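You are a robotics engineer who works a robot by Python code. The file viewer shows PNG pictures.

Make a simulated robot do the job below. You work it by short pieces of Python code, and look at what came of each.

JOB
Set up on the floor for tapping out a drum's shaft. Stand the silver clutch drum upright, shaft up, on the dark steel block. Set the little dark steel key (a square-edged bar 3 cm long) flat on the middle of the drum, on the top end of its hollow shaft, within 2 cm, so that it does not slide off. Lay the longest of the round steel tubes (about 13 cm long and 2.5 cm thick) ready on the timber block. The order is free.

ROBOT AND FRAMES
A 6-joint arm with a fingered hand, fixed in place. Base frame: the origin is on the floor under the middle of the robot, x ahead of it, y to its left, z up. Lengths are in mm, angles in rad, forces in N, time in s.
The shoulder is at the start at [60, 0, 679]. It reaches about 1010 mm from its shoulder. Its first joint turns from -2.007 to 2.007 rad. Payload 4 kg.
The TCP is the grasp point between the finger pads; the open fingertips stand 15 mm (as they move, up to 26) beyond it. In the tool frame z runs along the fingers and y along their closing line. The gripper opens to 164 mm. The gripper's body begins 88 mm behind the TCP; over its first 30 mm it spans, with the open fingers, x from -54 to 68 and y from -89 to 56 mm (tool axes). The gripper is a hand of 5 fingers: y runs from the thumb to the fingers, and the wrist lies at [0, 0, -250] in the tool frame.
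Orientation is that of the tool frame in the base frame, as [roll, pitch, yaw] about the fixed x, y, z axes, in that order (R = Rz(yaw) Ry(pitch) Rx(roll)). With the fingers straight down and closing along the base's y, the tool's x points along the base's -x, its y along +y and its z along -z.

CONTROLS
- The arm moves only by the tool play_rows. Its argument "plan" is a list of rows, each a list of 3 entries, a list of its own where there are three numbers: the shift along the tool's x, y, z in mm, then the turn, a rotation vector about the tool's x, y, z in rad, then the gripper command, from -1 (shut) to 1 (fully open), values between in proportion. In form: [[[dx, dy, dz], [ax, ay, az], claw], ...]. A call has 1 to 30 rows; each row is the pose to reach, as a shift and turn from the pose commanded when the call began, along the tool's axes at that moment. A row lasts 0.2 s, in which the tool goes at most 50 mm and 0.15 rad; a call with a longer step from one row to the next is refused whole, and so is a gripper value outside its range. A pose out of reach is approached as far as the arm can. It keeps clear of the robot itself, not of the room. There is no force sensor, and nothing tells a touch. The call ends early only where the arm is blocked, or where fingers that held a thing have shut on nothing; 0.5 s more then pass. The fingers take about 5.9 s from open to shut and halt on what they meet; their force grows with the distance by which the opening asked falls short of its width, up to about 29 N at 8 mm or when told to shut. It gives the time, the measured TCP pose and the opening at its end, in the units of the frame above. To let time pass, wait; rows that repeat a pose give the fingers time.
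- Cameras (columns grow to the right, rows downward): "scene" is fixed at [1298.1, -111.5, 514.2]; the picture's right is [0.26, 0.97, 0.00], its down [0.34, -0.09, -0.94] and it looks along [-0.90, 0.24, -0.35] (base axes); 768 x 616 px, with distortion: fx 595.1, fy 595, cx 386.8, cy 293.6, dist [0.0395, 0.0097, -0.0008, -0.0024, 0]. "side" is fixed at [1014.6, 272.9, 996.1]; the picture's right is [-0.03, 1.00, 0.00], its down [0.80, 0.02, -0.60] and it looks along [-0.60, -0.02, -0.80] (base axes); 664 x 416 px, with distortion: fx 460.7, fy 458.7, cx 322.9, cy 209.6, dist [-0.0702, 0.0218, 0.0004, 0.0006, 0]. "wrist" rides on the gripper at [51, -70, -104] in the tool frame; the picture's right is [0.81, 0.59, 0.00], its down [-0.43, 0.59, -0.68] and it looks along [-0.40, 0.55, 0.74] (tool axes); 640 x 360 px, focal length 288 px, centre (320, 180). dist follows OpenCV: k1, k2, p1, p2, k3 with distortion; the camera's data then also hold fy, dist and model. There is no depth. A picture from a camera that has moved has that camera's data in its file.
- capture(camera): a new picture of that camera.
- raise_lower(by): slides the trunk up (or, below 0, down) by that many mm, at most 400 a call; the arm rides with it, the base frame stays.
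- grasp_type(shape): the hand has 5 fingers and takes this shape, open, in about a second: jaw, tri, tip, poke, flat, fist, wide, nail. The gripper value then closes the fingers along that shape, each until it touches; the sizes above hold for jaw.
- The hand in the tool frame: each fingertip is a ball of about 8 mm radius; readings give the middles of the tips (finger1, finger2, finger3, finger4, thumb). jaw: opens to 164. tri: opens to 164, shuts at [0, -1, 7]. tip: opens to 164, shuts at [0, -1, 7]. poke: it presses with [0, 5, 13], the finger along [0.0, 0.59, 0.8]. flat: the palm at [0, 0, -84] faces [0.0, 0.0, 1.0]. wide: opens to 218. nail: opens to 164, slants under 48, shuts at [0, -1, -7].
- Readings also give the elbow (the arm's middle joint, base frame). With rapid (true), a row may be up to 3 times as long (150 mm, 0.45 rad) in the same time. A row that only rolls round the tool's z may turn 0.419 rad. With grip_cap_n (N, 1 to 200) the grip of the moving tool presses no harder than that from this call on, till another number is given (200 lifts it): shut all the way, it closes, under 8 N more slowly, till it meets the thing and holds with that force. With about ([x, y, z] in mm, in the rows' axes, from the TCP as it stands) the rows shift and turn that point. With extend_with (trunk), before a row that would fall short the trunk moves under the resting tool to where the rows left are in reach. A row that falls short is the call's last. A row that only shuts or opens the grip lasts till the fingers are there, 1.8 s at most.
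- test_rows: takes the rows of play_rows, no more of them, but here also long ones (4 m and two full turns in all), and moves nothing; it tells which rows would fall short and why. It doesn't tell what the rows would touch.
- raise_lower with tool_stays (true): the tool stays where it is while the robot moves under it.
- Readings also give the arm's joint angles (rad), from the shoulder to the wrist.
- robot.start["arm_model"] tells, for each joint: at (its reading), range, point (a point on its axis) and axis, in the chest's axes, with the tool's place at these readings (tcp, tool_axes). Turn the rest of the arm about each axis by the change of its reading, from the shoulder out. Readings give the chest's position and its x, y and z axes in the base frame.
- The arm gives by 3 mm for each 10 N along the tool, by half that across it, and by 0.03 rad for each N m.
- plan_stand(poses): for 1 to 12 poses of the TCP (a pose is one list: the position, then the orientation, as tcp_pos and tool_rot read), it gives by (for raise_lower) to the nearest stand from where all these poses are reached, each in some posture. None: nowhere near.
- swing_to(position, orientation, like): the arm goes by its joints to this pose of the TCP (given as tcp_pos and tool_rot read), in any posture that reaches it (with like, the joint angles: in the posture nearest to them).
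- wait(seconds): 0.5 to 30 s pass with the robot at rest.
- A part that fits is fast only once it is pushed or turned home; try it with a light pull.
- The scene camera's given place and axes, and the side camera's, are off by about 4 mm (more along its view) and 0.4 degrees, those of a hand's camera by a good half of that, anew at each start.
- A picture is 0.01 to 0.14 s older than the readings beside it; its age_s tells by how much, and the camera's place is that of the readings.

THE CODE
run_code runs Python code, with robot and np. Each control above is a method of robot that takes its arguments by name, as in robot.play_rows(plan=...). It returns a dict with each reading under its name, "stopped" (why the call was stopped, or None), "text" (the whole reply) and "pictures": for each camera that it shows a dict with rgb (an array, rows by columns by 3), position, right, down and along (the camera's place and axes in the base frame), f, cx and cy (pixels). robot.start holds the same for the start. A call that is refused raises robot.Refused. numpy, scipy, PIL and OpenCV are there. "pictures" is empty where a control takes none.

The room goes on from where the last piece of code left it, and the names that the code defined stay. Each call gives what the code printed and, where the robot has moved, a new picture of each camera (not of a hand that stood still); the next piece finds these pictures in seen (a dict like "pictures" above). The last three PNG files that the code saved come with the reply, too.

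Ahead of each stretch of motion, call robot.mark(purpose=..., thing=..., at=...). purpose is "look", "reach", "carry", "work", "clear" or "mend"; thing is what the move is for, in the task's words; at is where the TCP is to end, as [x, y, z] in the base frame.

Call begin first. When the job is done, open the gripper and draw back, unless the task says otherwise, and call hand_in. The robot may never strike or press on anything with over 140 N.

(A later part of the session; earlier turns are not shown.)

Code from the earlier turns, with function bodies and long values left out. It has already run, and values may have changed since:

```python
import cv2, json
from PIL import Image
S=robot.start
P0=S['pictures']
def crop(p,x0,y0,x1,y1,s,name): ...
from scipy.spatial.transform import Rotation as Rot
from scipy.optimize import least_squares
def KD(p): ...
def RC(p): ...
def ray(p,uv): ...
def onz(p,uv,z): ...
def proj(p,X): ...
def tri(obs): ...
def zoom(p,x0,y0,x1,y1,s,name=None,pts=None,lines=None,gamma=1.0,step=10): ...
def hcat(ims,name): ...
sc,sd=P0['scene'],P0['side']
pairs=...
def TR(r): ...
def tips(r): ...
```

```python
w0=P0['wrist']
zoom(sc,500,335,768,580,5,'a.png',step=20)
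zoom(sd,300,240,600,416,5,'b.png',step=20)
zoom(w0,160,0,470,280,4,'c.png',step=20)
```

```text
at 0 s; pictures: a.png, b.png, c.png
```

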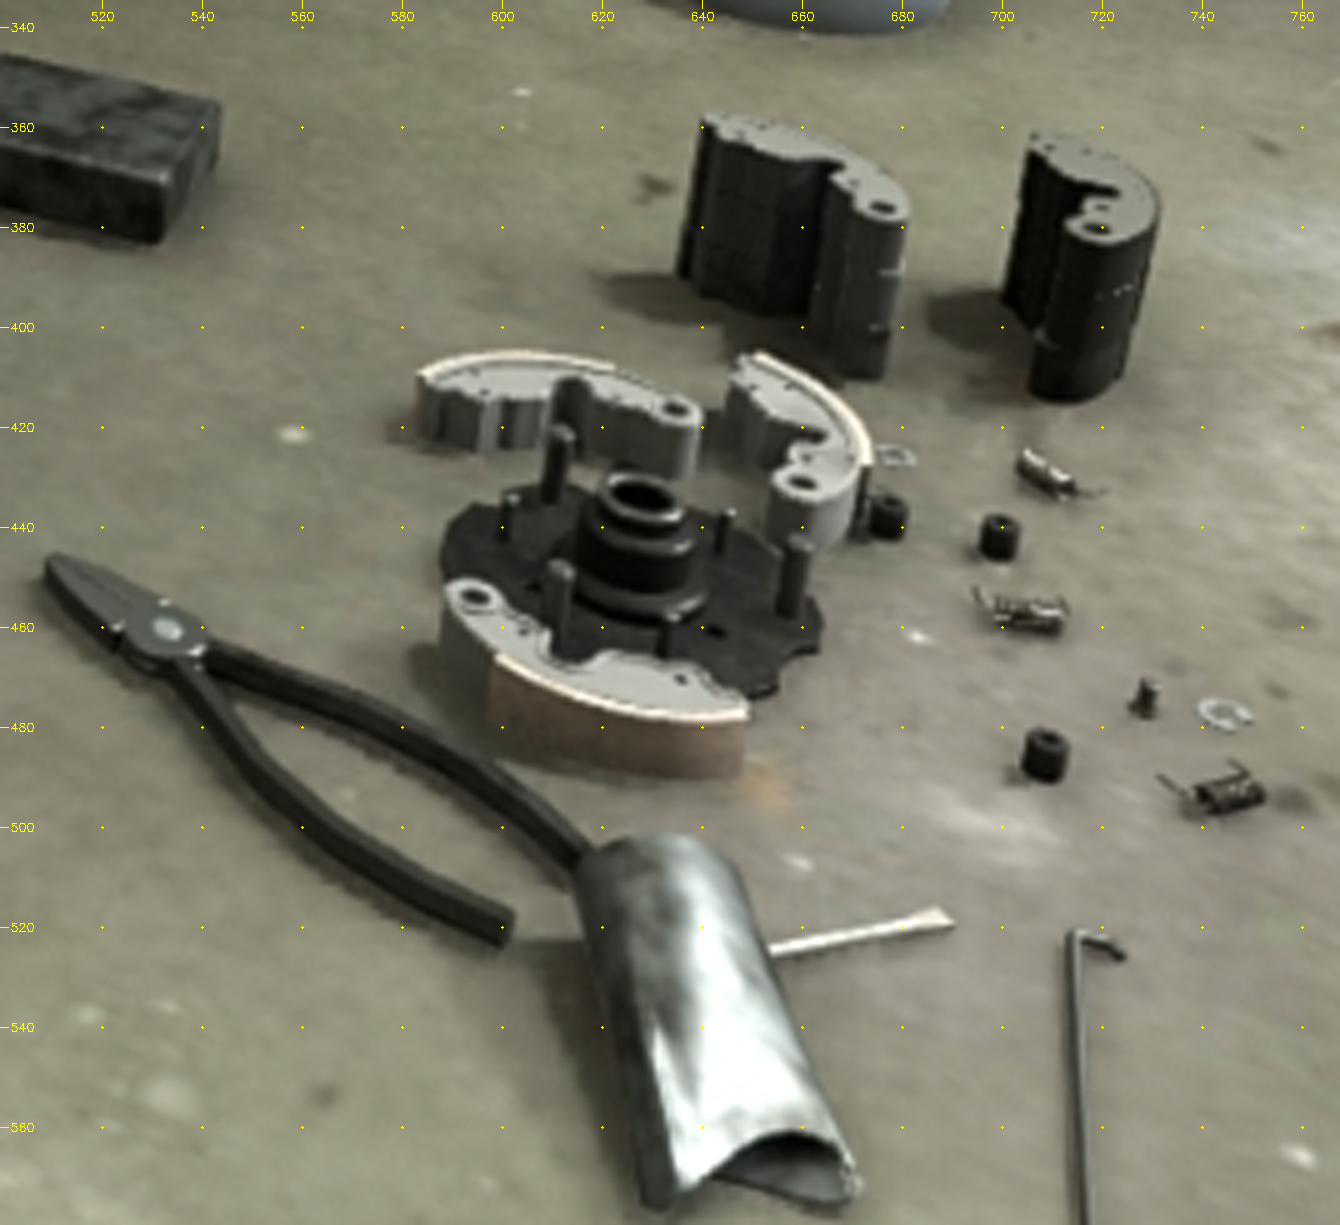

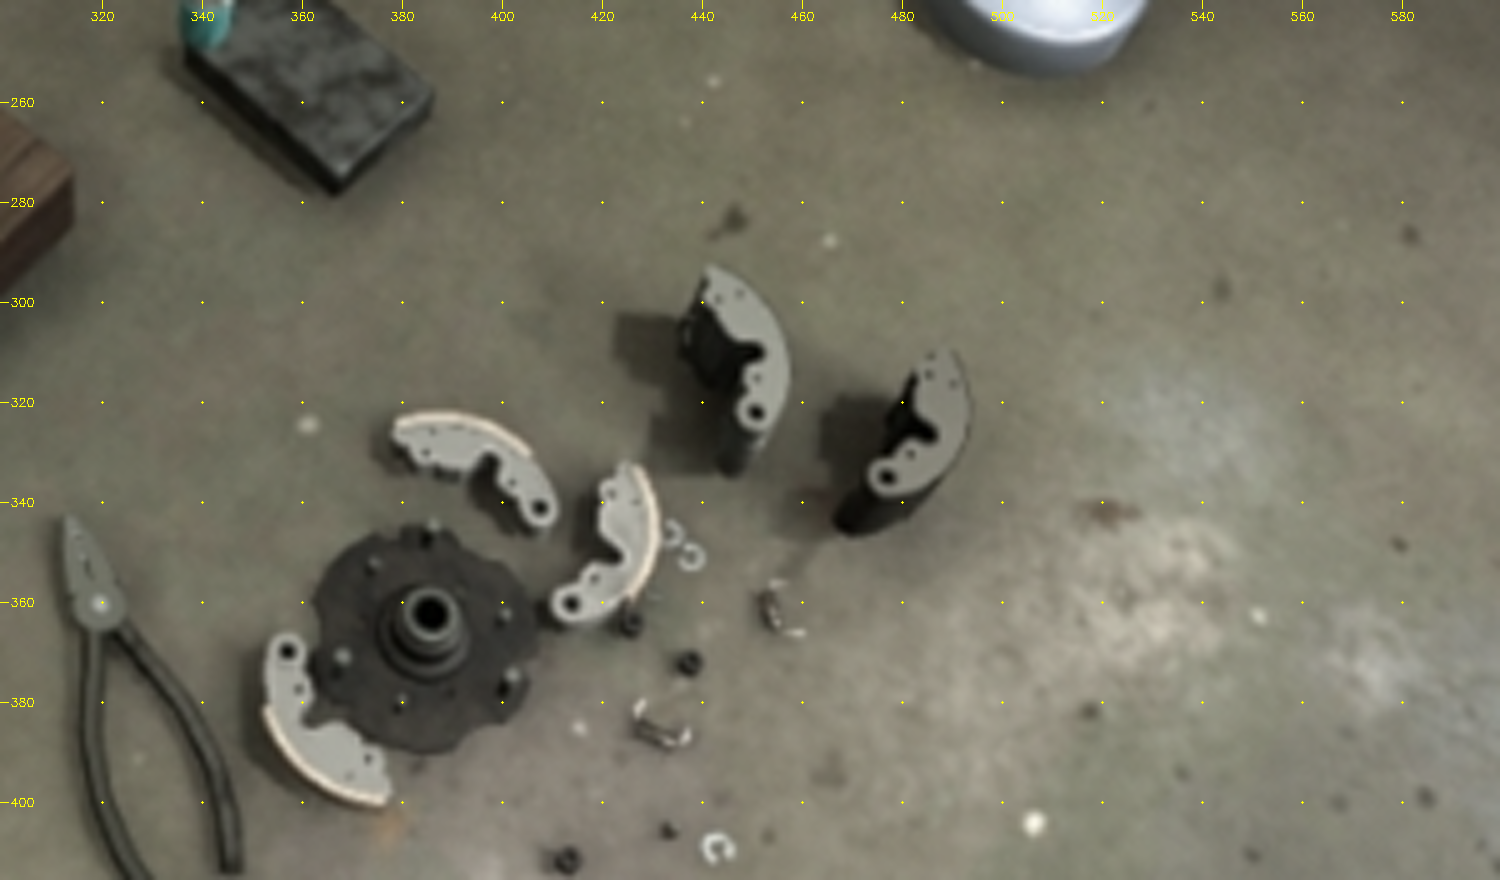

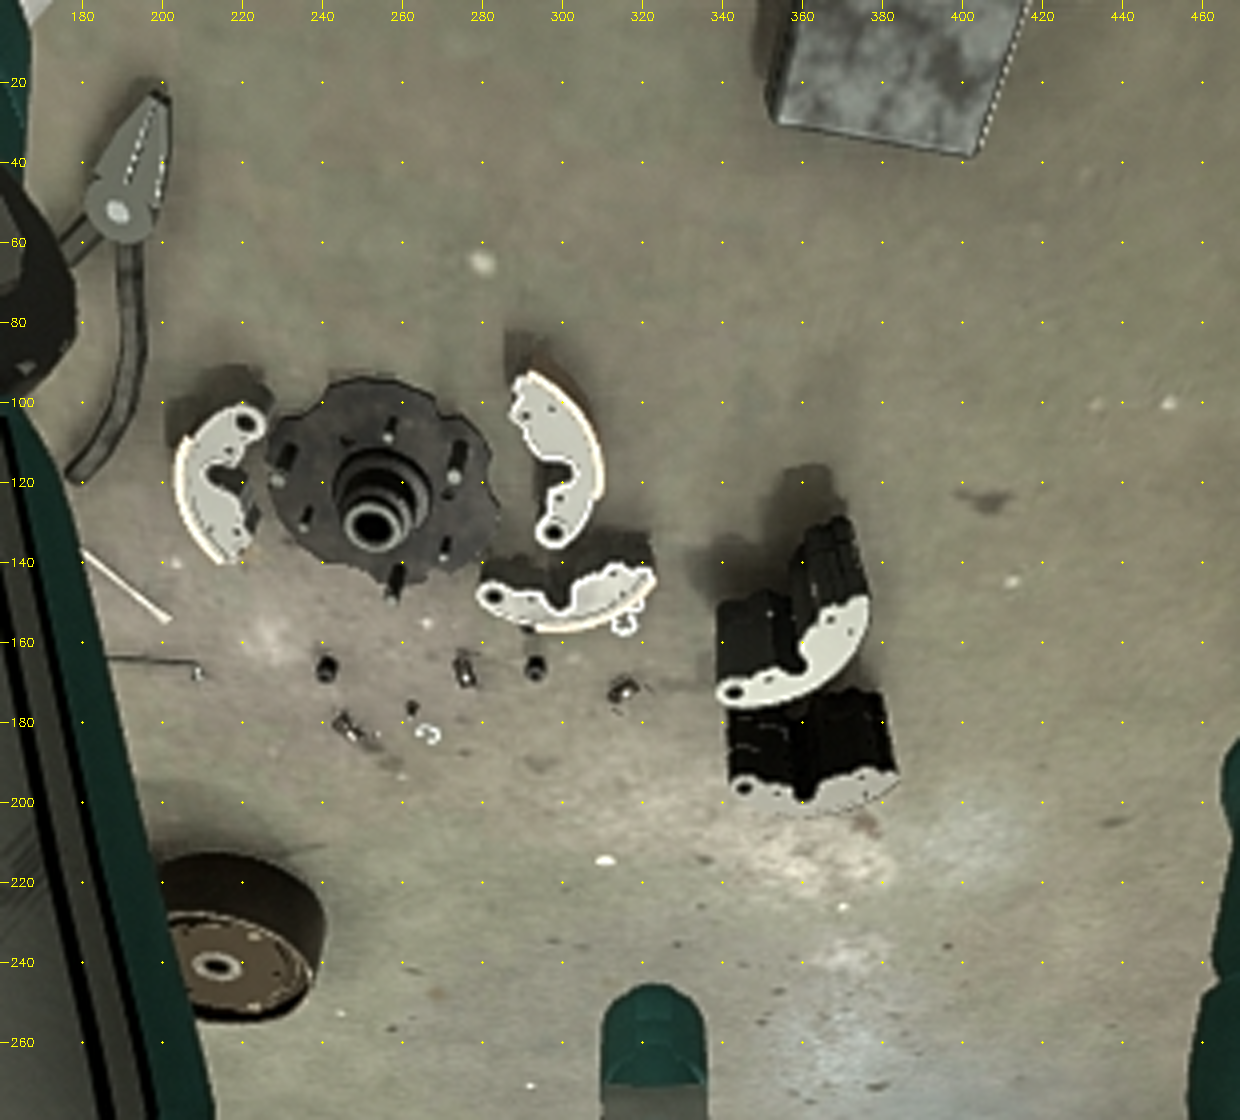

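```python
def Z(x0,y0,s): return lambda X,Y:(x0+(X+.5)/s-.5,y0+(Y+.5)/s-.5)
a=Z(500,335,5);b=Z(300,240,5);c=Z(160,0,4)
OBS={ # name: (z or None, {view:uv})
'spot1':(0,{'sc':a(293,434),'sd':b(308,424),'w0':c(482,263)}),
'spot2':(0,{'sc':a(522,92),'sd':b(714,81),'w0':c(1169,403)}),
'spot3':(0,{'sc':a(917,636),'sd':b(579,728),'w0':c(427,623)}),
'spot4':(0,{'sd':b(829,240),'w0':c(1012,581)}),
'spot5':(0,{'sd':b(1034,823),'w0':c(605,860)}),
'spot6':(0,{'sd':b(1259,615),'w0':c(843,906)}),
'rivet':(None,{'sc':a(168,628),'sd':b(100,603),'w0':c(118,211)}),
'h1':(None,{'sc':a(476,596),'sd':b(288,651),'w0':c(246,423)}),
'h2':(None,{'sc':a(676,408),'sd':b(540,508),'w0':c(553,532)}),
'h3':(None,{'sc':a(802,483),'sd':b(571,603),'w0':c(493,596)}),
'h4':(None,{'sc':a(883,207),'sd':b(756,412),'w0':c(734,692)}),
'h5':(None,{'sc':a(1097,228),'sd':b(887,476),'w0':c(744,788)}),
'hub':(None,{'sc':a(641,495),'sd':b(431,612),'w0':c(373,526)}),
}
for k,(u,v) in pairs.items(): OBS[k]=(0 if k.endswith('_b') else None,{'sc':u,'sd':v})
SIG={k:1.0 for k in pairs}; SIG['shafttop']=.4
T0=tips(S)
KNOWN=[('sc',T0[0],(485.6,193.2)),('sc',T0[1],(552.3,193.3)),('sc',T0[2],(590.6,207.5)),('sc',T0[3],(538.2,217.1)),('sc',T0[4],(469.8,206.8)),
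('sd',T0[4],(306.7,203.9)),('sd',T0[3],(340.6,244.5)),('sd',T0[2],(398,230.1)),('sd',T0[1],(394.6,183.4))]
V={'sc':sc,'sd':sd,'w0':w0}
def corr(p,e):
    q=dict(p);M=RC(p);q['position']=np.array(p['position'])+M.T@e[:3];M2=Rot.from_rotvec(e[3:]).as_matrix()@M
    q['right'],q['down'],q['along']=M2;return q
def kind(v): return 0 if v.startswith('sc') else 1 if v.startswith('sd') else 2
def BA(verbose=True):
    global E,PT
    names=list(OBS)
    X0=[]
    for n in names:
        z,o=OBS[n]
        X0.append(tri([(V[v],uv) for v,uv in o.items()])[0])
    def res(x):
        e=x[:18].reshape(3,6);X=x[18:].reshape(-1,3);C={v:corr(V[v],e[kind(v)]) for v in V};r=[]
        for i,s in enumerate([1,1,.55]): r+=list(e[i,:3]/(s*np.array([3,3,6])))+list(e[i,3:]/(s*.0055))
        for n,Xn in zip(names,X):
            z,o=OBS[n];s=SIG.get(n,.35)
            for v,uv in o.items(): r+=list((proj(C[v],Xn)[0]-uv)/s)
            if z is not None: r.append((Xn[2]-z)/(1.5 if n.endswith('_b') else .3))
        for v,Xk,uv in KNOWN: r+=list((proj(C[v],Xk)[0]-uv)/.8)
        return np.array(r)
    s=least_squares(res,np.r_[np.zeros(18),np.ravel(X0)],x_scale='jac',loss='soft_l1',f_scale=2)
    E=s.x[:18].reshape(3,6);PT=dict(zip(names,s.x[18:].reshape(-1,3)))
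    print('rms',np.sqrt(np.mean(s.fun**2)));print(np.c_[E[:,:3],np.degrees(E[:,3:])])
    if verbose:
        for n in names: print(n,PT[n],[np.round(proj(corr(V[v],E[kind(v)]),PT[n])[0]-uv,1).tolist() for v,uv in OBS[n][1].items()])
BA()
def C(p):
    k={768:0,664:1,640:2}[p['rgb'].shape[1]];return corr(p,E[k])
```

```text
rms 0.29238875604989206
[[-0.45  2.22  2.15  0.11  0.05 -0.21]
 [-1.01 -0.23  0.13  0.03 -0.16  0.16]
 [ 0.17  0.92  1.26  0.16 -0.01  0.01]]
spot1 [599.4  350.69   0.02] [[0.1, -0.0], [0.0, -0.0], [-0.0, -0.2]]
spot2 [410.42 558.66  -0.04] [[0.1, -0.1], [-0.1, -0.1], [-0.0, -0.0]]
spot3 [733.27 463.38   0.04] [[0.1, 0.1], [0.1, -0.2], [-0.1, -0.2]]
spot4 [498.78 604.11   0.01] [[0.1, -0.0], [-0.0, -0.1]]
spot5 [769.44 650.83  -0.02] [[-0.0, -0.0], [0.0, 0.1]]
spot6 [679.44 768.78  -0.03] [[-0.1, -0.0], [-0.0, 0.1]]
rivet [688.75 258.84   9.66] [[-0.1, -0.0], [0.1, 0.2], [0.0, 0.1]]
h1 [709.93 338.98  19.71] [[-0.0, 0.0], [0.1, -0.0], [-0.0, -0.0]]
h2 [643.99 450.    20.05] [[-0.1, 0.1], [-0.0, -0.1], [0.0, 0.2]]
h3 [686.49 460.28  19.74] [[-0.0, -0.1], [-0.0, 0.1], [0.1, -0.0]]
h4 [613.77 540.02  59.62] [[-0.0, -0.0], [0.1, 0.0], [-0.0, -0.0]]
h5 [642.13 592.54  59.96] [[-0.1, -0.1], [0.1, 0.1], [0.0, -0.0]]
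hub [695.98 398.33  32.42] [[-0.1, 0.0], [-0.0, 0.1], [0.1, 0.1]]
shafttop [348.57 727.68 117.71] [[-0.0, -0.0], [0.0, 0.0]]
st_back [361.45 340.46  26.66] [[0.1, 0.0], [-0.1, -0.1]]
st_right [436.2  413.78  27.14] [[-0.1, -0.0], [0.1, 0.1]]
st_front [484.4 366.   27.4] [[0.1, 0.1], [-0.2, -0.1]]
st_front_b [481.86 366.55   0.15] [[-0.1, 0.2], [0.1, -0.1]]
st_left_b [408.05 292.22   0.26] [[-0.1, 0.3], [0.2, -0.2]]
tb_back [433.85 163.69  57.29] [[0.2, 0.1], [-0.3, -0.2]]
tb_right [502.7  240.58  58.76] [[0.1, 0.0], [-0.1, -0.1]]
tb_front [650.82 114.05  57.08] [[0.3, 0.1], [-0.3, -0.3]]
tb_left [584.79  36.1   57.61] [[0.1, 0.0], [-0.1, -0.1]]
tb_front_b [648.86 113.1    0.26] [[-0.1, 0.2], [0.2, -0.1]]
tb_left_b [583.76  36.48   0.49] [[-0.1, 0.5], [0.2, -0.4]]
tb_right_b [500.85 241.04   0.5 ] [[-0.4, 0.4], [0.6, -0.1]]
key [543.09 137.93  66.46] [[-0.1, -0.0], [0.1, 0.1]]
at 0 s; pictures: none, as the robot has not moved
```

```python
csc,csd=C(sc),C(sd)
def circ(c,r,z,n=60):
    t=np.linspace(0,2*np.pi,n);return np.c_[c[0]+r*np.cos(t),c[1]+r*np.sin(t),np.full(n,z)]
D=PT['shafttop']
def drum(D,z0=0): return [circ(D,r,z+z0) for r,z in [(55,0),(55,29),(25,34),(12,39),(14.5,80),(14.5,107),(11,117.7),(6.5,117.7)]]
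hcat([zoom(csc,620,265,705,350,9,gamma=.7,lines=drum(D)),zoom(csd,470,195,545,270,10,gamma=.7,lines=drum(D))],'a.png')
A_=onz(csc,(74.3,424.7),12.5);print(A_,onz(csd,(80,249.5),12.5))
B_=onz(csc,(126,382.7),12.5);print(B_,onz(csd,(116.5,211.8),12.5))
def cyl(A,B,r):
    d=(B-A)/np.linalg.norm(B-A);n=np.cross(d,[0,0,1]);n/=np.linalg.norm(n);m=np.cross(n,d);t=np.linspace(0,2*np.pi,40)[:,None]
    return [A+(B-A)*f+r*(np.cos(t)*n+np.sin(t)*m) for f in (0,.15,.4,.7,1)]
print(np.linalg.norm(B_-A_))
hcat([zoom(csc,60,365,145,440,9,gamma=.7,lines=cyl(A_,B_,12.5)),zoom(csd,70,200,130,260,12,gamma=.7,lines=cyl(A_,B_,12.5))],'b.png')
def box(c,ang,L,W,z0,z1):
    u=np.array([np.cos(ang),np.sin(ang)]);v=np.array([-u[1],u[0]])
    q=[np.array(c[:2])+u*L/2*i+v*W/2*j for i,j in [(1,1),(1,-1),(-1,-1),(-1,1),(1,1)]]
    return [np.array([[*p,z] for p in q]) for z in (z0,z1)]+[np.array([[*p,z0],[*p,z1]]) for p in q[:4]]
for uv in [(410.3,387.3),(415.7,388.5),(423,380),(417.7,379)]: print(onz(csc,uv,65))
for uv in [(410.2,391.3),(415.7,392.6)]: print(onz(csc,uv,58))
kb=box([544,137.5],np.radians(-41),30,8,58,65)
hcat([zoom(csc,400,370,435,400,20,gamma=.7,lines=kb),zoom(csd,252,272,285,302,20,gamma=.7,lines=kb)],'c.png')
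print('flattened pipe',onz(csc,(632,512),15),onz(csc,(650,572),10))
```

```text
[ 427.6  -359.59   12.5 ] [ 430.99 -358.99   12.5 ]
[ 312.15 -303.56   12.5 ] [ 309.68 -299.47   12.5 ]
128.32834529844558
[547.08 126.68  65.  ]
[552.66 133.38  65.  ]
[530.93 152.11  65.  ]
[525.75 145.25  65.  ]
[546.76 126.7   58.  ]
[552.64 133.49  58.  ]
flattened pipe [815.58 319.74  15.  ] [893.3  284.68  10.  ]
at 0 s; pictures: a.png, b.png, c.png
```

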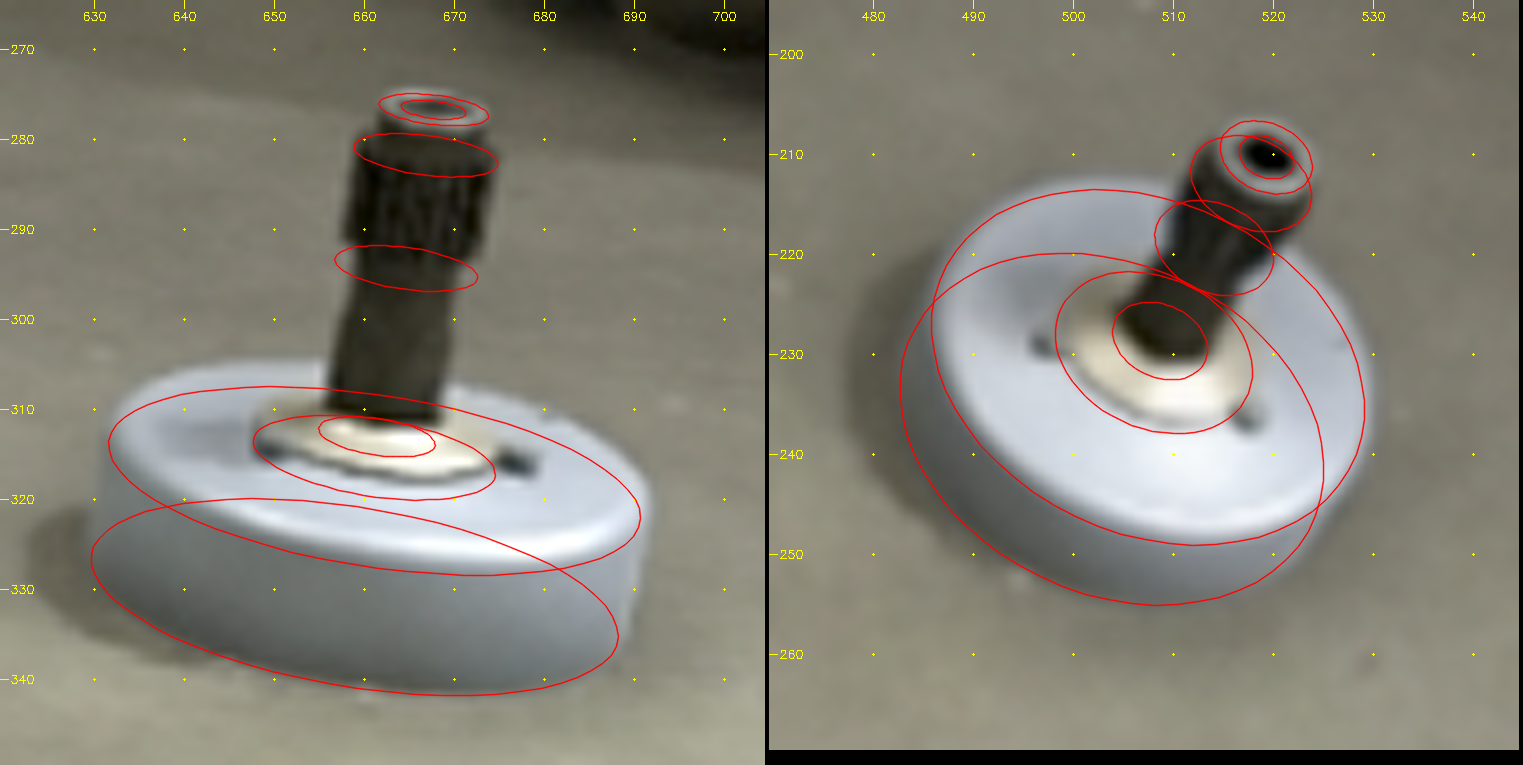

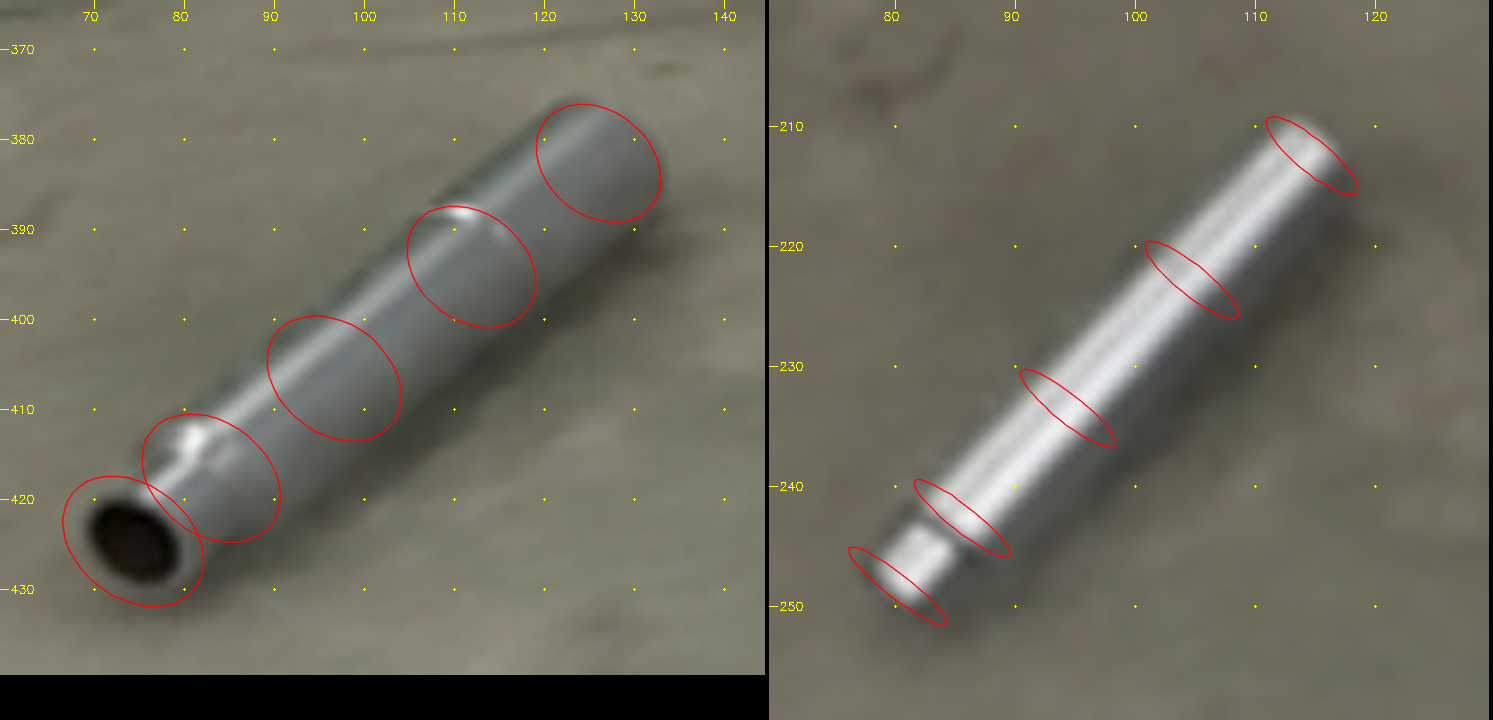

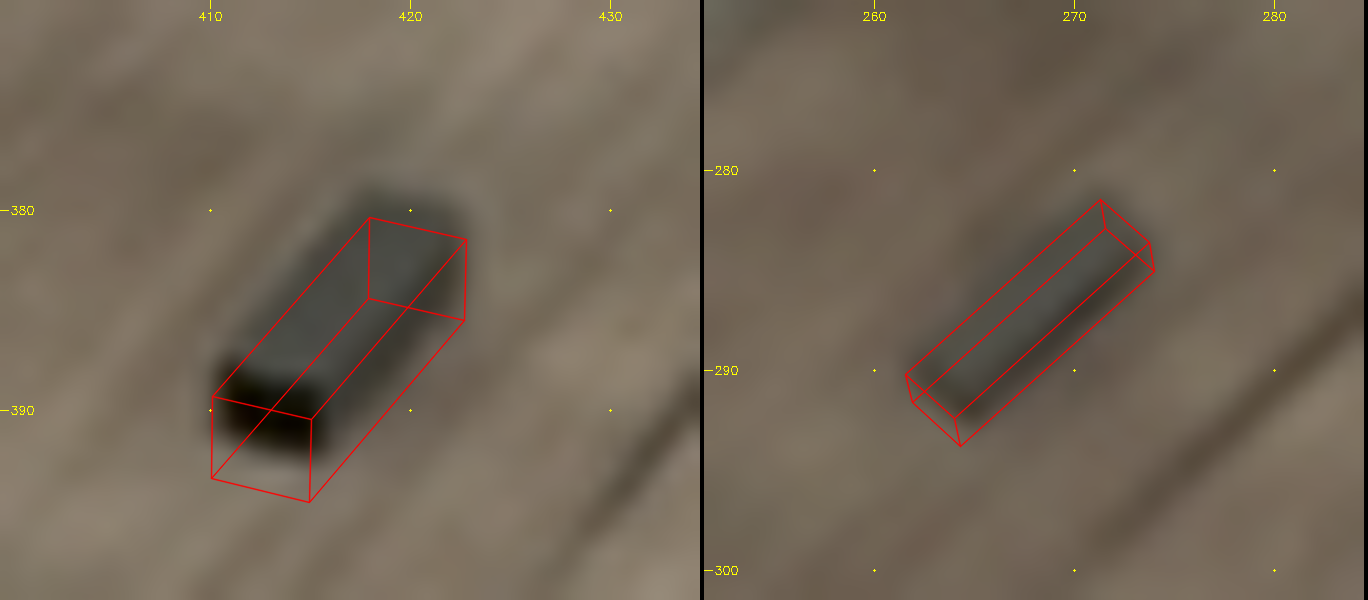

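```python
from scipy.spatial.transform import Slerp
def Rtool(psi,tilt=0):
    # psi: azimuth of tool y (deg); tilt: fingers lean toward +tool y azimuth (deg)
    p=np.radians(psi);t=np.radians(tilt);h=np.array([np.cos(p),np.sin(p),0]);up=np.array([0,0,1.])
    z=-up*np.cos(t)+h*np.sin(t);y=h*np.cos(t)+up*np.sin(t);return np.c_[np.cross(y,z),y,z]
def eul(R): return Rot.from_matrix(R).as_euler('xyz').tolist()
G=lambda w:float(np.clip(2*w/164-1,-1,1))
CMD={'p':np.array(S['tcp_pos'],float),'R':Rtool(90),'g':1.0}
def curve(pts,rad=60):
    pts=[np.array(p,float) for p in pts];out=[pts[0]]
    for i in range(1,len(pts)-1):
        a_,b_,c_=pts[i-1:i+2];la=np.linalg.norm(a_-b_);lc=np.linalg.norm(c_-b_)
        ra=min(rad,la*(1 if i==1 else .5)*.9);rc=min(rad,lc*(1 if i==len(pts)-2 else .5)*.9)
        p0=b_+(a_-b_)/la*ra;p2=b_+(c_-b_)/lc*rc
        for t in np.linspace(0,1,20): out.append((1-t)**2*p0+2*t*(1-t)*b_+t*t*p2)
    out.append(pts[-1]);out=np.array(out);s=np.r_[0,np.cumsum(np.linalg.norm(np.diff(out,axis=0),axis=1))]
    return (lambda f:np.array([np.interp(f*s[-1],s,out[:,k]) for k in range(3)])),s[-1]
def profile(n,ramp=3):
    w=np.array([min(1,(i+.7)/ramp,(n-i-.3)/ramp) for i in range(n)]);return np.cumsum(w)/w.sum()
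def mkpath(pts,R=None,g=None,step=40,rad=60,ramp=3,rwin=(0,1),nmin=1):
    R=CMD['R'] if R is None else R;g=CMD['g'] if g is None else g
    f,L=curve([CMD['p']]+list(pts),rad);ang=Rot.from_matrix(CMD['R'].T@R).magnitude()
    n=nmin
    while True:
        s=profile(n,ramp);d=np.diff(np.r_[0,s]).max()
        if d*L<=step and d*ang/(rwin[1]-rwin[0])<=.13:break
        n+=1
    sl=Slerp([0,1],Rot.from_matrix([CMD['R'],R]))
    return [(f(x),sl(np.clip((x-rwin[0])/(rwin[1]-rwin[0]),0,1)).as_matrix(),g) for x in s]
def torows(path):
    return [[(CMD['R'].T@(p-CMD['p'])).round(2).tolist(),Rot.from_matrix(CMD['R'].T@R).as_rotvec().round(5).tolist(),float(g)] for p,R,g in path]
def show(r):
    print({k:r[k] for k in r if k not in('pictures','text','chest axes','elbow')})
def play(path,**kw):
    global last
    last=robot.play_rows(plan=torows(path),**kw)
    CMD['p'],CMD['R'],CMD['g']=path[-1][0].copy(),path[-1][1],path[-1][2]
    show(last);p,R=TR(last);print('rows',len(path),'err',p-CMD['p'],np.degrees(Rot.from_matrix(R@CMD['R'].T).as_rotvec()))
    return last
D=np.array([348.3,728.2,118]);azD=np.degrees(np.arctan2(D[1],D[0]-60));print(azD)
BL=(PT['st_back']+PT['st_front'])/2;print(BL,(PT['st_right']+PT['st_left_b'])/2)
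for t in (0,6,8,10,12,15):
    R=Rtool(azD,t)
    try: print(t,robot.plan_stand(poses=[[*D[:2],103,*eul(R)],[*D[:2],200,*eul(R)]])['text'])
    except Exception as e: print(t,e)
Rd=Rtool(azD,12)
print(robot.plan_stand(poses=[[*D[:2],103,*eul(Rd)],[423,353,130,*eul(Rtool(49,12))],[542,138,62,*eul(Rtool(49))],[423,353,200,*eul(Rtool(49))],[370,-331,17,*eul(Rtool(63.7))],[542,138,78,*eul(Rtool(49))]])['text'])
path=mkpath([[D[0],D[1],365]],Rd,G(70),step=45)
print(len(path),robot.test_rows(plan=torows(path))['text'])
print('base edge',onz(csd,(230,203),30),onz(csc,(270,338),30),'sack',onz(csd,(590,147),0),onz(csc,(680,268),0))
```

```text
68.40100505346413
[422.92 353.23  27.03] [422.12 353.    13.7 ]
0 by: None
6 by: None
8 by: None
10 by: None
12 by: None
15 by: None
by: None
13 every row is in reach
fingertips at the last pose, as now bent (base frame): [[259.0, 736.0, 353.0], [325.0, 816.0, 374.0], [424.0, 777.0, 374.0], [417.0, 673.0, 353.0], [316.0, 648.0, 340.0]]
base edge [283.44   7.69  30.  ] [235.23 -56.95  30.  ] sack [   6.23 1069.15    0.  ] [  12.99 1059.23    0.  ]
at 0 s; pictures: scene, wrist, side
```

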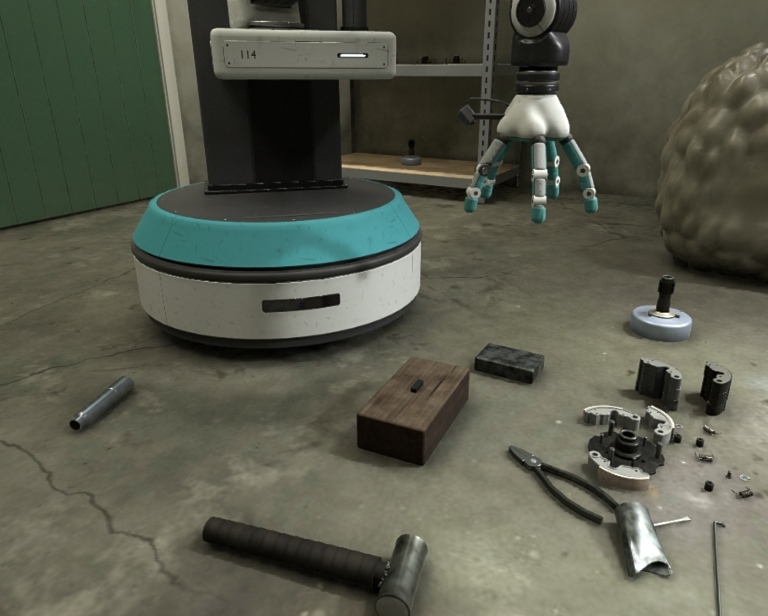

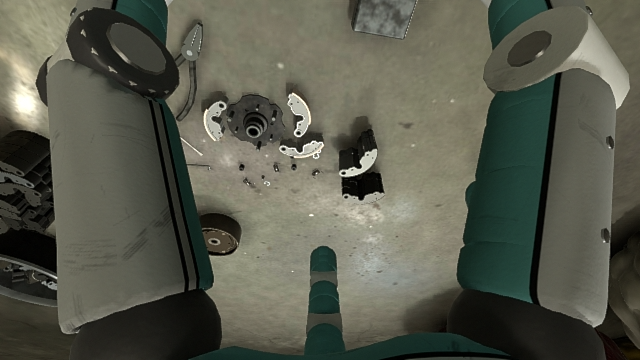

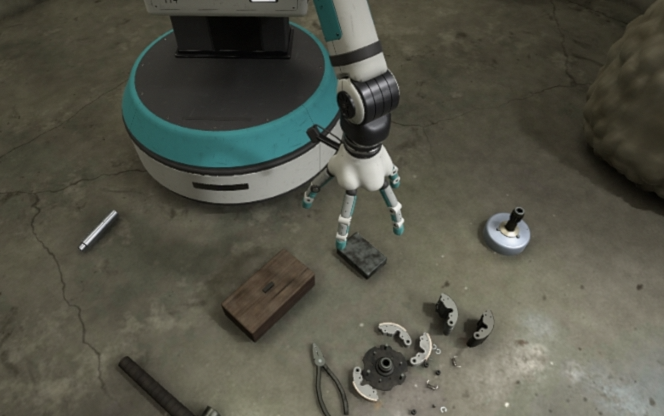

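```python
for t in (8,10,12,15,18,20,25,30):
    R=Rtool(azD,t)
    print(t,robot.plan_stand(poses=[[*D[:2],103,*eul(R)]])['text'])
    for z in (310,103):
        print('   ',z,robot.test_rows(plan=torows([(np.array([*D[:2],365]),R,1),(np.array([*D[:2],z]),R,1)]))['text'].split('fingertips')[0])
for q in [[423,353,130,*eul(Rtool(49,12))],[542,138,62,*eul(Rtool(49))],[423,353,200,*eul(Rtool(49))],[370,-331,17,*eul(Rtool(63.7))],[542,138,78,*eul(Rtool(49))]]:
    print(q[:3],robot.plan_stand(poses=[q])['text'])
```

```text
8 by: None
    310 every row is in reach

    103 would fall short: row 2 (row 2: the arm is stretched; short by 183.0 mm and 0.0 rad; the last pose is in reach with the trunk moved by -200.0 mm; with extend_with the robot looks for a place from which the rows are in reach)

10 by: None
    310 every row is in reach

    103 would fall short: row 2 (row 2: the arm is stretched; short by 142.0 mm and 0.0 rad; the last pose is in reach with the trunk moved by -150.0 mm; with extend_with the robot looks for a place from which the rows are in reach)

12 by: None
    310 every row is in reach

    103 would fall short: row 2 (row 2: the arm is stretched; short by 116.0 mm and 0.0 rad; the last pose is in reach with the trunk moved by -150.0 mm; with extend_with the robot looks for a place from which the rows are in reach)

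15 by: None
    310 every row is in reach

    103 would fall short: row 2 (row 2: the arm would meet the robot's body; short by 83.0 mm and 0.0 rad; the last pose is in reach with the trunk moved by -100.0 mm; with extend_with the robot looks for a place from which the rows are in reach)

18 by: -200.0
    310 every row is in reach

    103 would fall short: row 2 (row 2: the arm would meet the robot's body; short by 55.0 mm and 0.0 rad; the last pose is in reach with the trunk moved by -100.0 mm; with extend_with the robot looks for a place from which the rows are in reach)

20 by: -200.0
    310 every row is in reach

    103 would fall short: row 2 (row 2: the arm would meet the robot's body; short by 41.0 mm and 0.0 rad; the last pose is in reach with the trunk moved by -50.0 mm; with extend_with the robot looks for a place from which the rows are in reach)

25 by: -200.0
    310 every row is in reach

    103 would fall short: row 2 (row 2: the arm would meet the robot's body; short by 18.0 mm and 0.0 rad; the last pose is in reach with the trunk moved by -150.0 mm; with extend_with the robot looks for a place from which the rows are in reach)

30 by: -200.0
    310 every row is in reach

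    103 every row is in reach

[423, 353, 130] by: 0.0
[542, 138, 62] by: -100.0
[423, 353, 200] by: 0.0
[370, -331, 17] by: 0.0
[542, 138, 78] by: 0.0
at 0 s; pictures: scene, wrist, side
```

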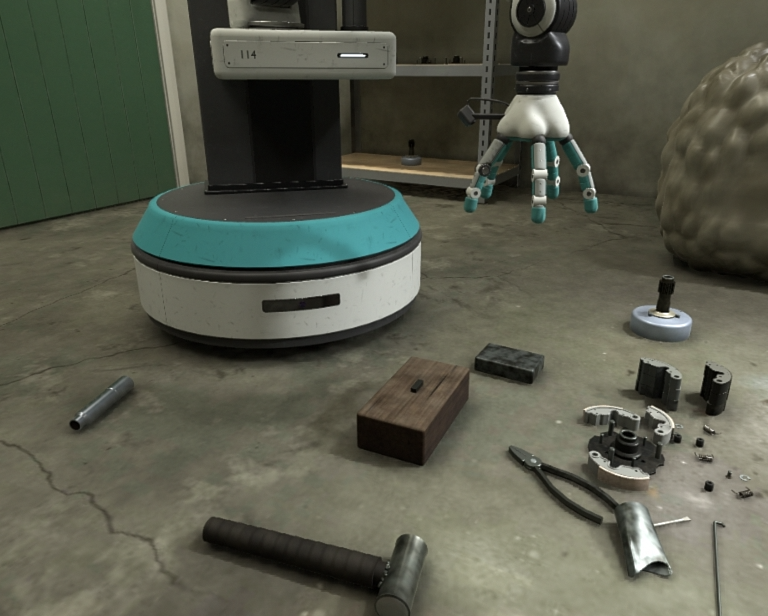

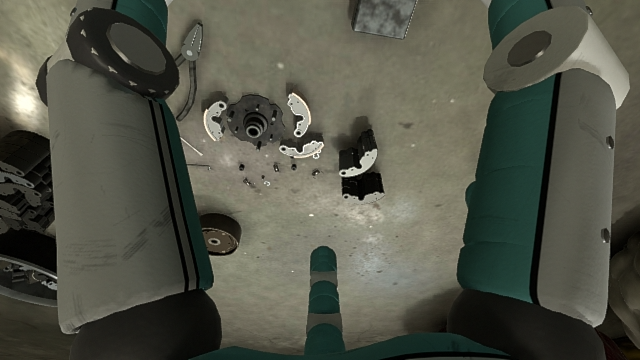

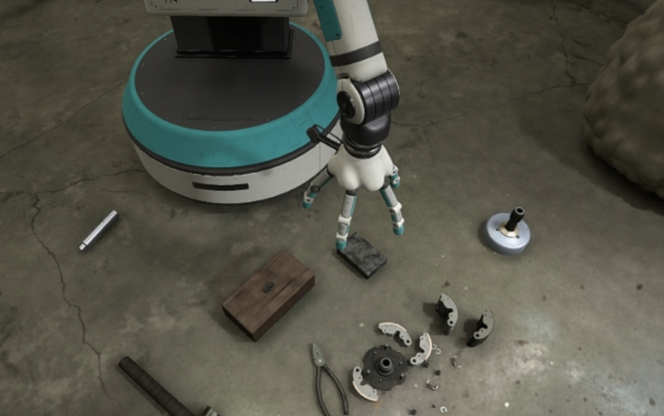

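```python
robot.mark(purpose='reach',thing='silver clutch drum',at=[348,728,103])
play(mkpath([[D[0]-2,D[1]-5,370]],Rd,G(64),step=45))
r=robot.raise_lower(by=-200);show(r);last=r
CMD['p'][2]-=200
```

```text
{'stopped': None, 't': 3.1, 'tcp_pos': [347.0, 722.5, 371.5], 'tool_rot': [2.936, 0.002, 2.765], 'grip_width': 64.7, 'shape': 'jaw', 'fingertips': [[38.1, -11.8, 7.5], [23.1, 32.3, 6.2], [-23.9, 33.9, 6.2], [-37.2, -11.6, 6.8], [-0.4, -40.2, 5.7]], 'joint angles': [-1.192, 1.222, 0.0, 0.808, 0.0, 0.902, 0.0], "joints allow a turn about the tool's z of": [2.967, -2.967], 'trunk travel left (down, up)': [-207.0, 783.0], 'chest position': [0.6, 3.4, 679.1]}
rows 13 err [ 0.7 -0.7  1.5] [-0.25 -0.03  0.02]
{'stopped': None, 't': 6.1, 'tcp_pos': [347.4, 721.8, 171.2], 'tool_rot': [2.932, 0.0, 2.765], 'grip_width': 64.8, 'shape': 'jaw', 'fingertips': [[38.1, -11.8, 7.5], [23.1, 32.3, 6.2], [-23.9, 33.9, 6.2], [-37.2, -11.6, 6.8], [-0.4, -40.2, 5.7]], 'joint angles': [-1.192, 1.22, 0.0, 0.81, 0.002, 0.899, -0.003], 'trunk travel left (down, up)': [-7.0, 983.0], 'chest position': [0.9, 0.6, 478.2]}
at 6 s; pictures: scene, wrist, side
```

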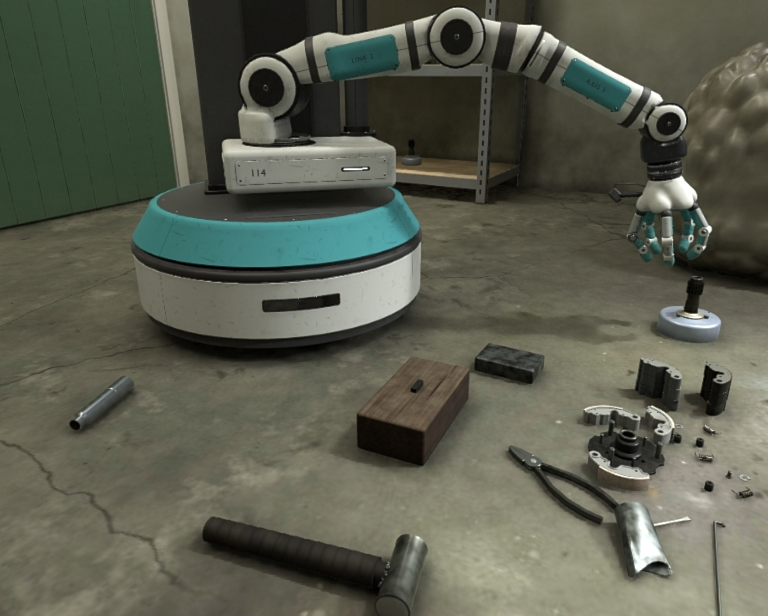

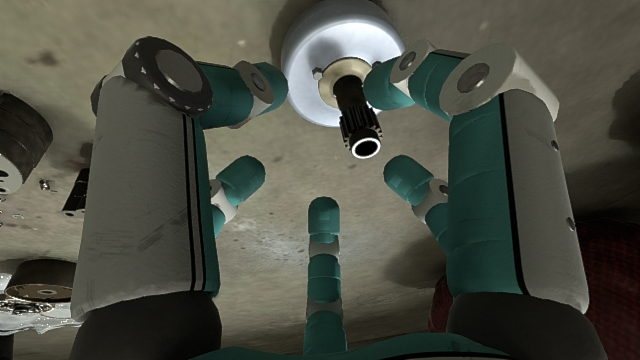

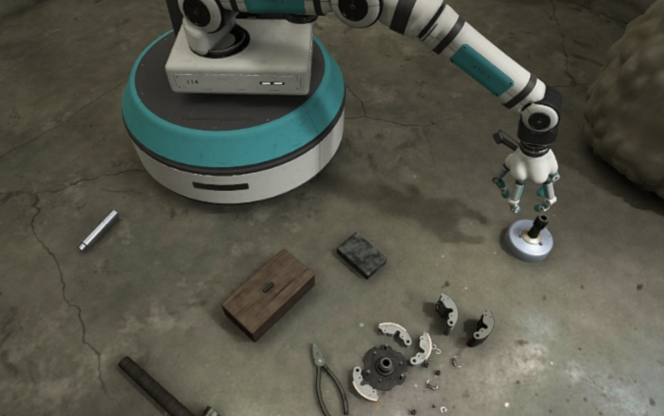

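```python
P1=dict(seen)
s1,d1,w1=P1['scene'],P1['side'],P1['wrist']
hcat([zoom(C(s1),645,255,735,350,8,gamma=.7,pts=tips(last)),zoom(C(d1),490,190,570,270,9,gamma=.7,pts=tips(last))],'a.png')
zoom(C(w1),260,0,440,200,5,'b.png',pts=tips(last),step=20)
df=lambda p,q:np.clip(np.abs(p['rgb'].astype(int)-q['rgb'])*4,0,255).astype(np.uint8)
hcat([df(s1,sc),df(d1,sd)],'c.png')
```

```text
at 6 s; pictures: a.png, b.png, c.png
```

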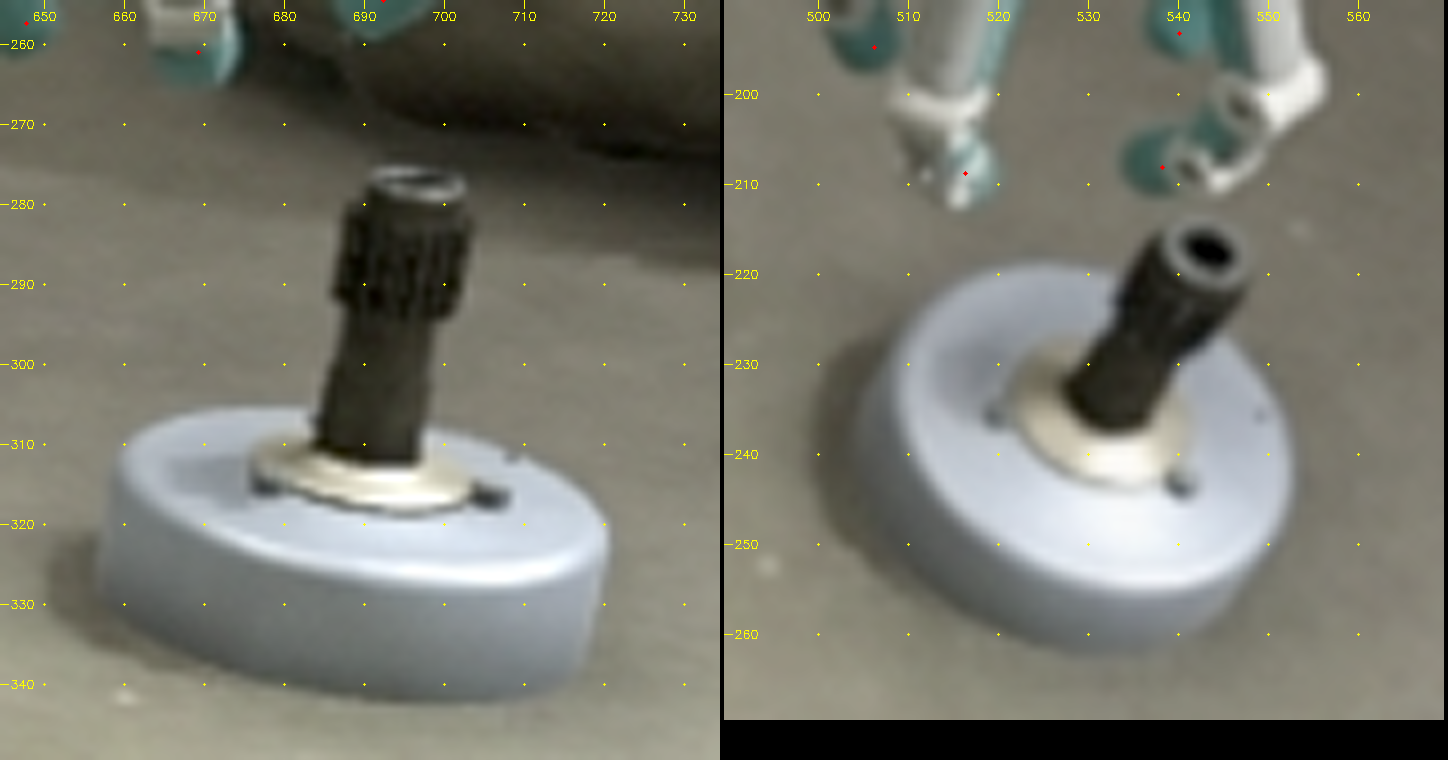

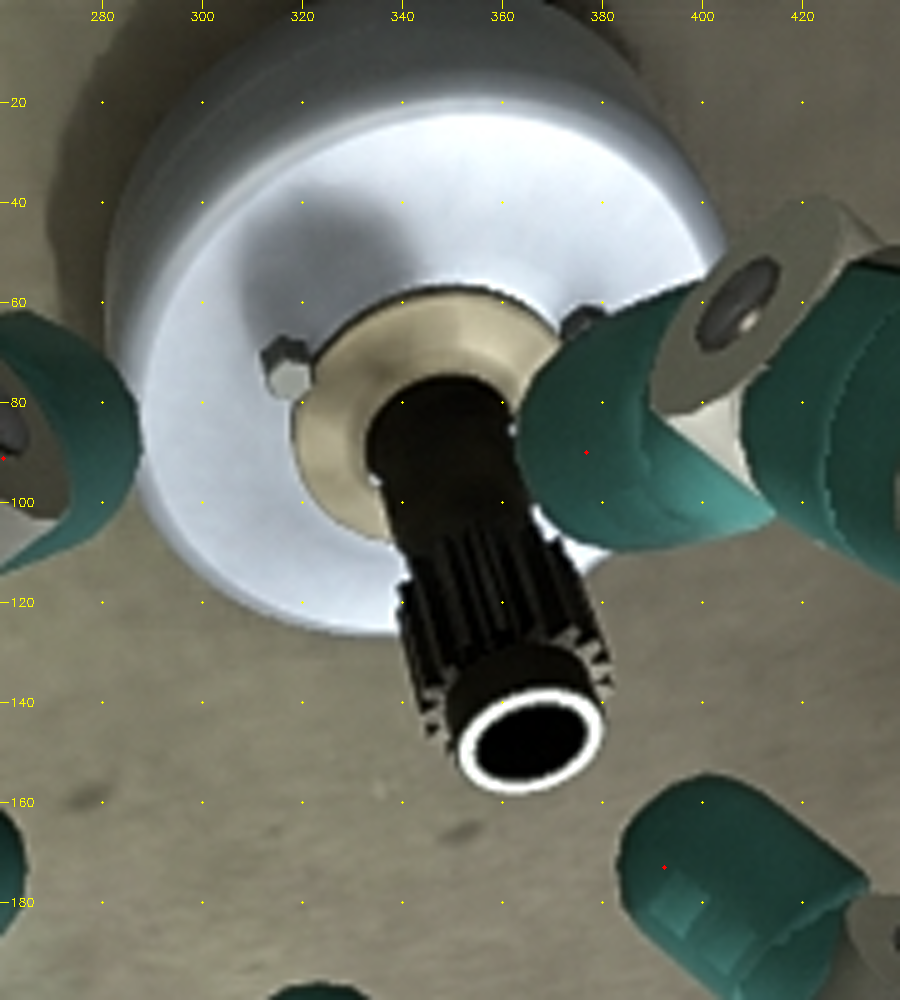

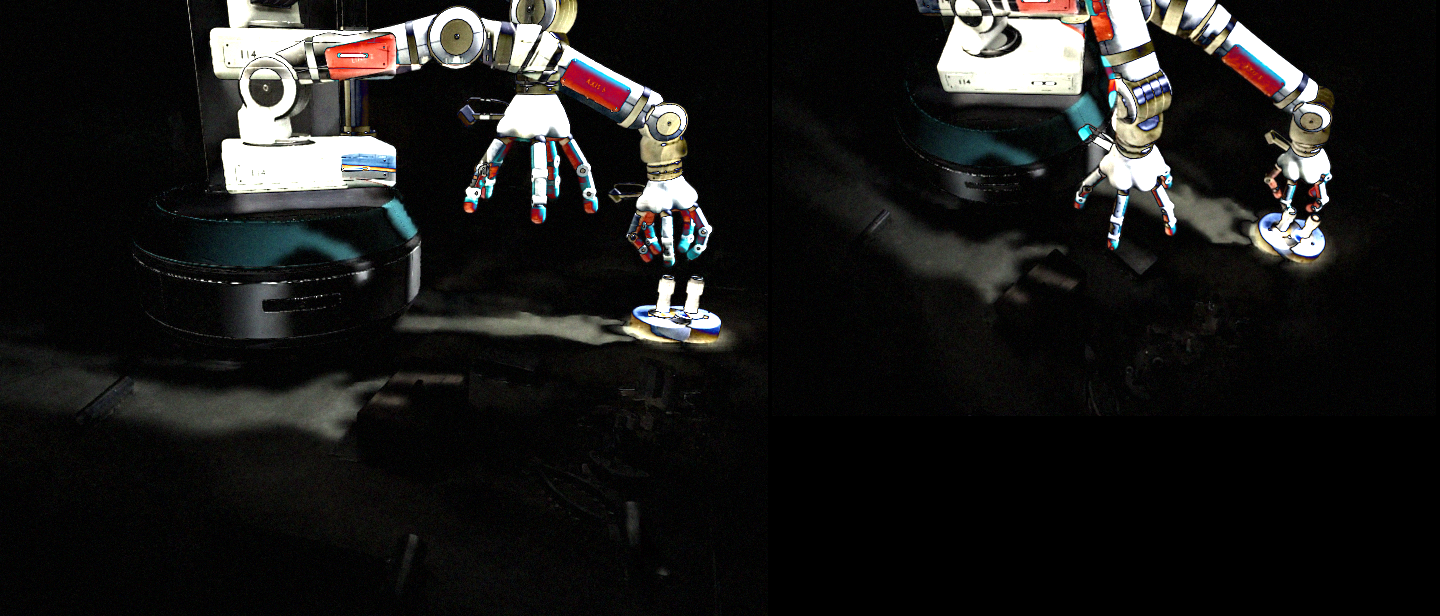

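```python
V.update({'w1':w1})
c=Z(260,0,5)
OBS['shaft2']=(None,{'sc':Z(645,255,8)(418,183),'sd':Z(490,190,9)(1206-724,252),'w1':c(531,741)})
print(tri([(C(s1),OBS['shaft2'][1]['sc']),(C(d1),OBS['shaft2'][1]['sd'])]),onz(C(w1),c(531,741),118))
print(proj(C(w1),[PT['spot2'],PT['spot4'],PT['spot5'],PT['spot6']]))
sp=tri([(C(s1),Z(645,255,8)(126,697)),(C(d1),Z(490,190,9)(768-724,566))]);print(sp,proj(C(w1),sp[0]))
D=tri([(C(V[v]),uv) for v,uv in OBS['shaft2'][1].items()])[0];print(D)
azD=np.degrees(np.arctan2(D[1],D[0]-60));print(azD,np.hypot(D[0]-60,D[1]))
for t in (15,17,18,19,20,22,25):
    R=Rtool(azD,t)
    print(t,robot.test_rows(plan=torows([(np.array([*D[:2],150]),R,1),(np.array([*D[:2],100]),R,1),(np.array([*D[:2],75]),R,1)]))['text'].split('fingertips')[0])
def drum(D,z0=0): return [circ(D,r,z+z0) for r,z in [(55,0),(55,31),(25,36),(12,43),(14.5,84),(14.5,107),(11,118),(8,118)]]
zoom(C(w1),0,0,640,360,2.5 and 2,'a.png',lines=drum(D),step=40)
hcat([zoom(C(s1),600,150,740,350,5,gamma=.7,pts=tips(last))],'b.png')
```

```text
(array([367.39, 780.99, 117.  ]), [0.9, 0.9]) [367.93 783.71 118.  ]
[[ 40.48 -37.67]
 [109.05  87.93]
 [129.57 226.97]
 [220.61 213.77]]
(array([397.29, 693.65,   0.67]), [0.0, 0.0]) [[239.08  42.27]]
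[367.3  781.76 117.55]
68.54060560044083 839.9889549339514
15 would fall short: row 1, 2, 3 (row 1: the arm is stretched; short by 22.0 mm and 0.017 rad; no clear posture reaches the last pose from here; it does with the tool turned by [0.489, -0.192, 0.0] rad about the base axes; with extend_with the robot looks for a place from which the rows are in reach)

17 would fall short: row 1, 2, 3 (row 1: the arm is stretched; short by 14.0 mm and 0.017 rad; no clear posture reaches the last pose from here; it does with the tool turned by [0.489, -0.192, 0.0] rad about the base axes; with extend_with the robot looks for a place from which the rows are in reach)

18 would fall short: row 1, 2, 3 (row 1: the arm is stretched; short by 9.0 mm and 0.017 rad; no clear posture reaches the last pose from here; it does with the tool turned by [0.489, -0.192, 0.0] rad about the base axes; with extend_with the robot looks for a place from which the rows are in reach)

19 would fall short: row 2, 3 (row 2: the arm is stretched; short by 42.0 mm and 0.0 rad; no clear posture reaches the last pose from here; it does with the tool turned by [0.489, -0.192, 0.0] rad about the base axes; with extend_with the robot looks for a place from which the rows are in reach)

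20 would fall short: row 2, 3 (row 2: the arm is stretched; short by 26.0 mm and 0.0 rad; no clear posture reaches the last pose from here; it does with the tool turned by [0.489, -0.192, 0.0] rad about the base axes; with extend_with the robot looks for a place from which the rows are in reach)

22 would fall short: row 3 (row 3: the arm is stretched; short by 13.0 mm and 0.0 rad; no clear posture reaches the last pose from here; it does with the tool turned by [0.489, -0.192, 0.0] rad about the base axes; with extend_with the robot looks for a place from which the rows are in reach)

25 every row is in reach
at 6 s; pictures: scene, wrist, side, a.png, b.png
```

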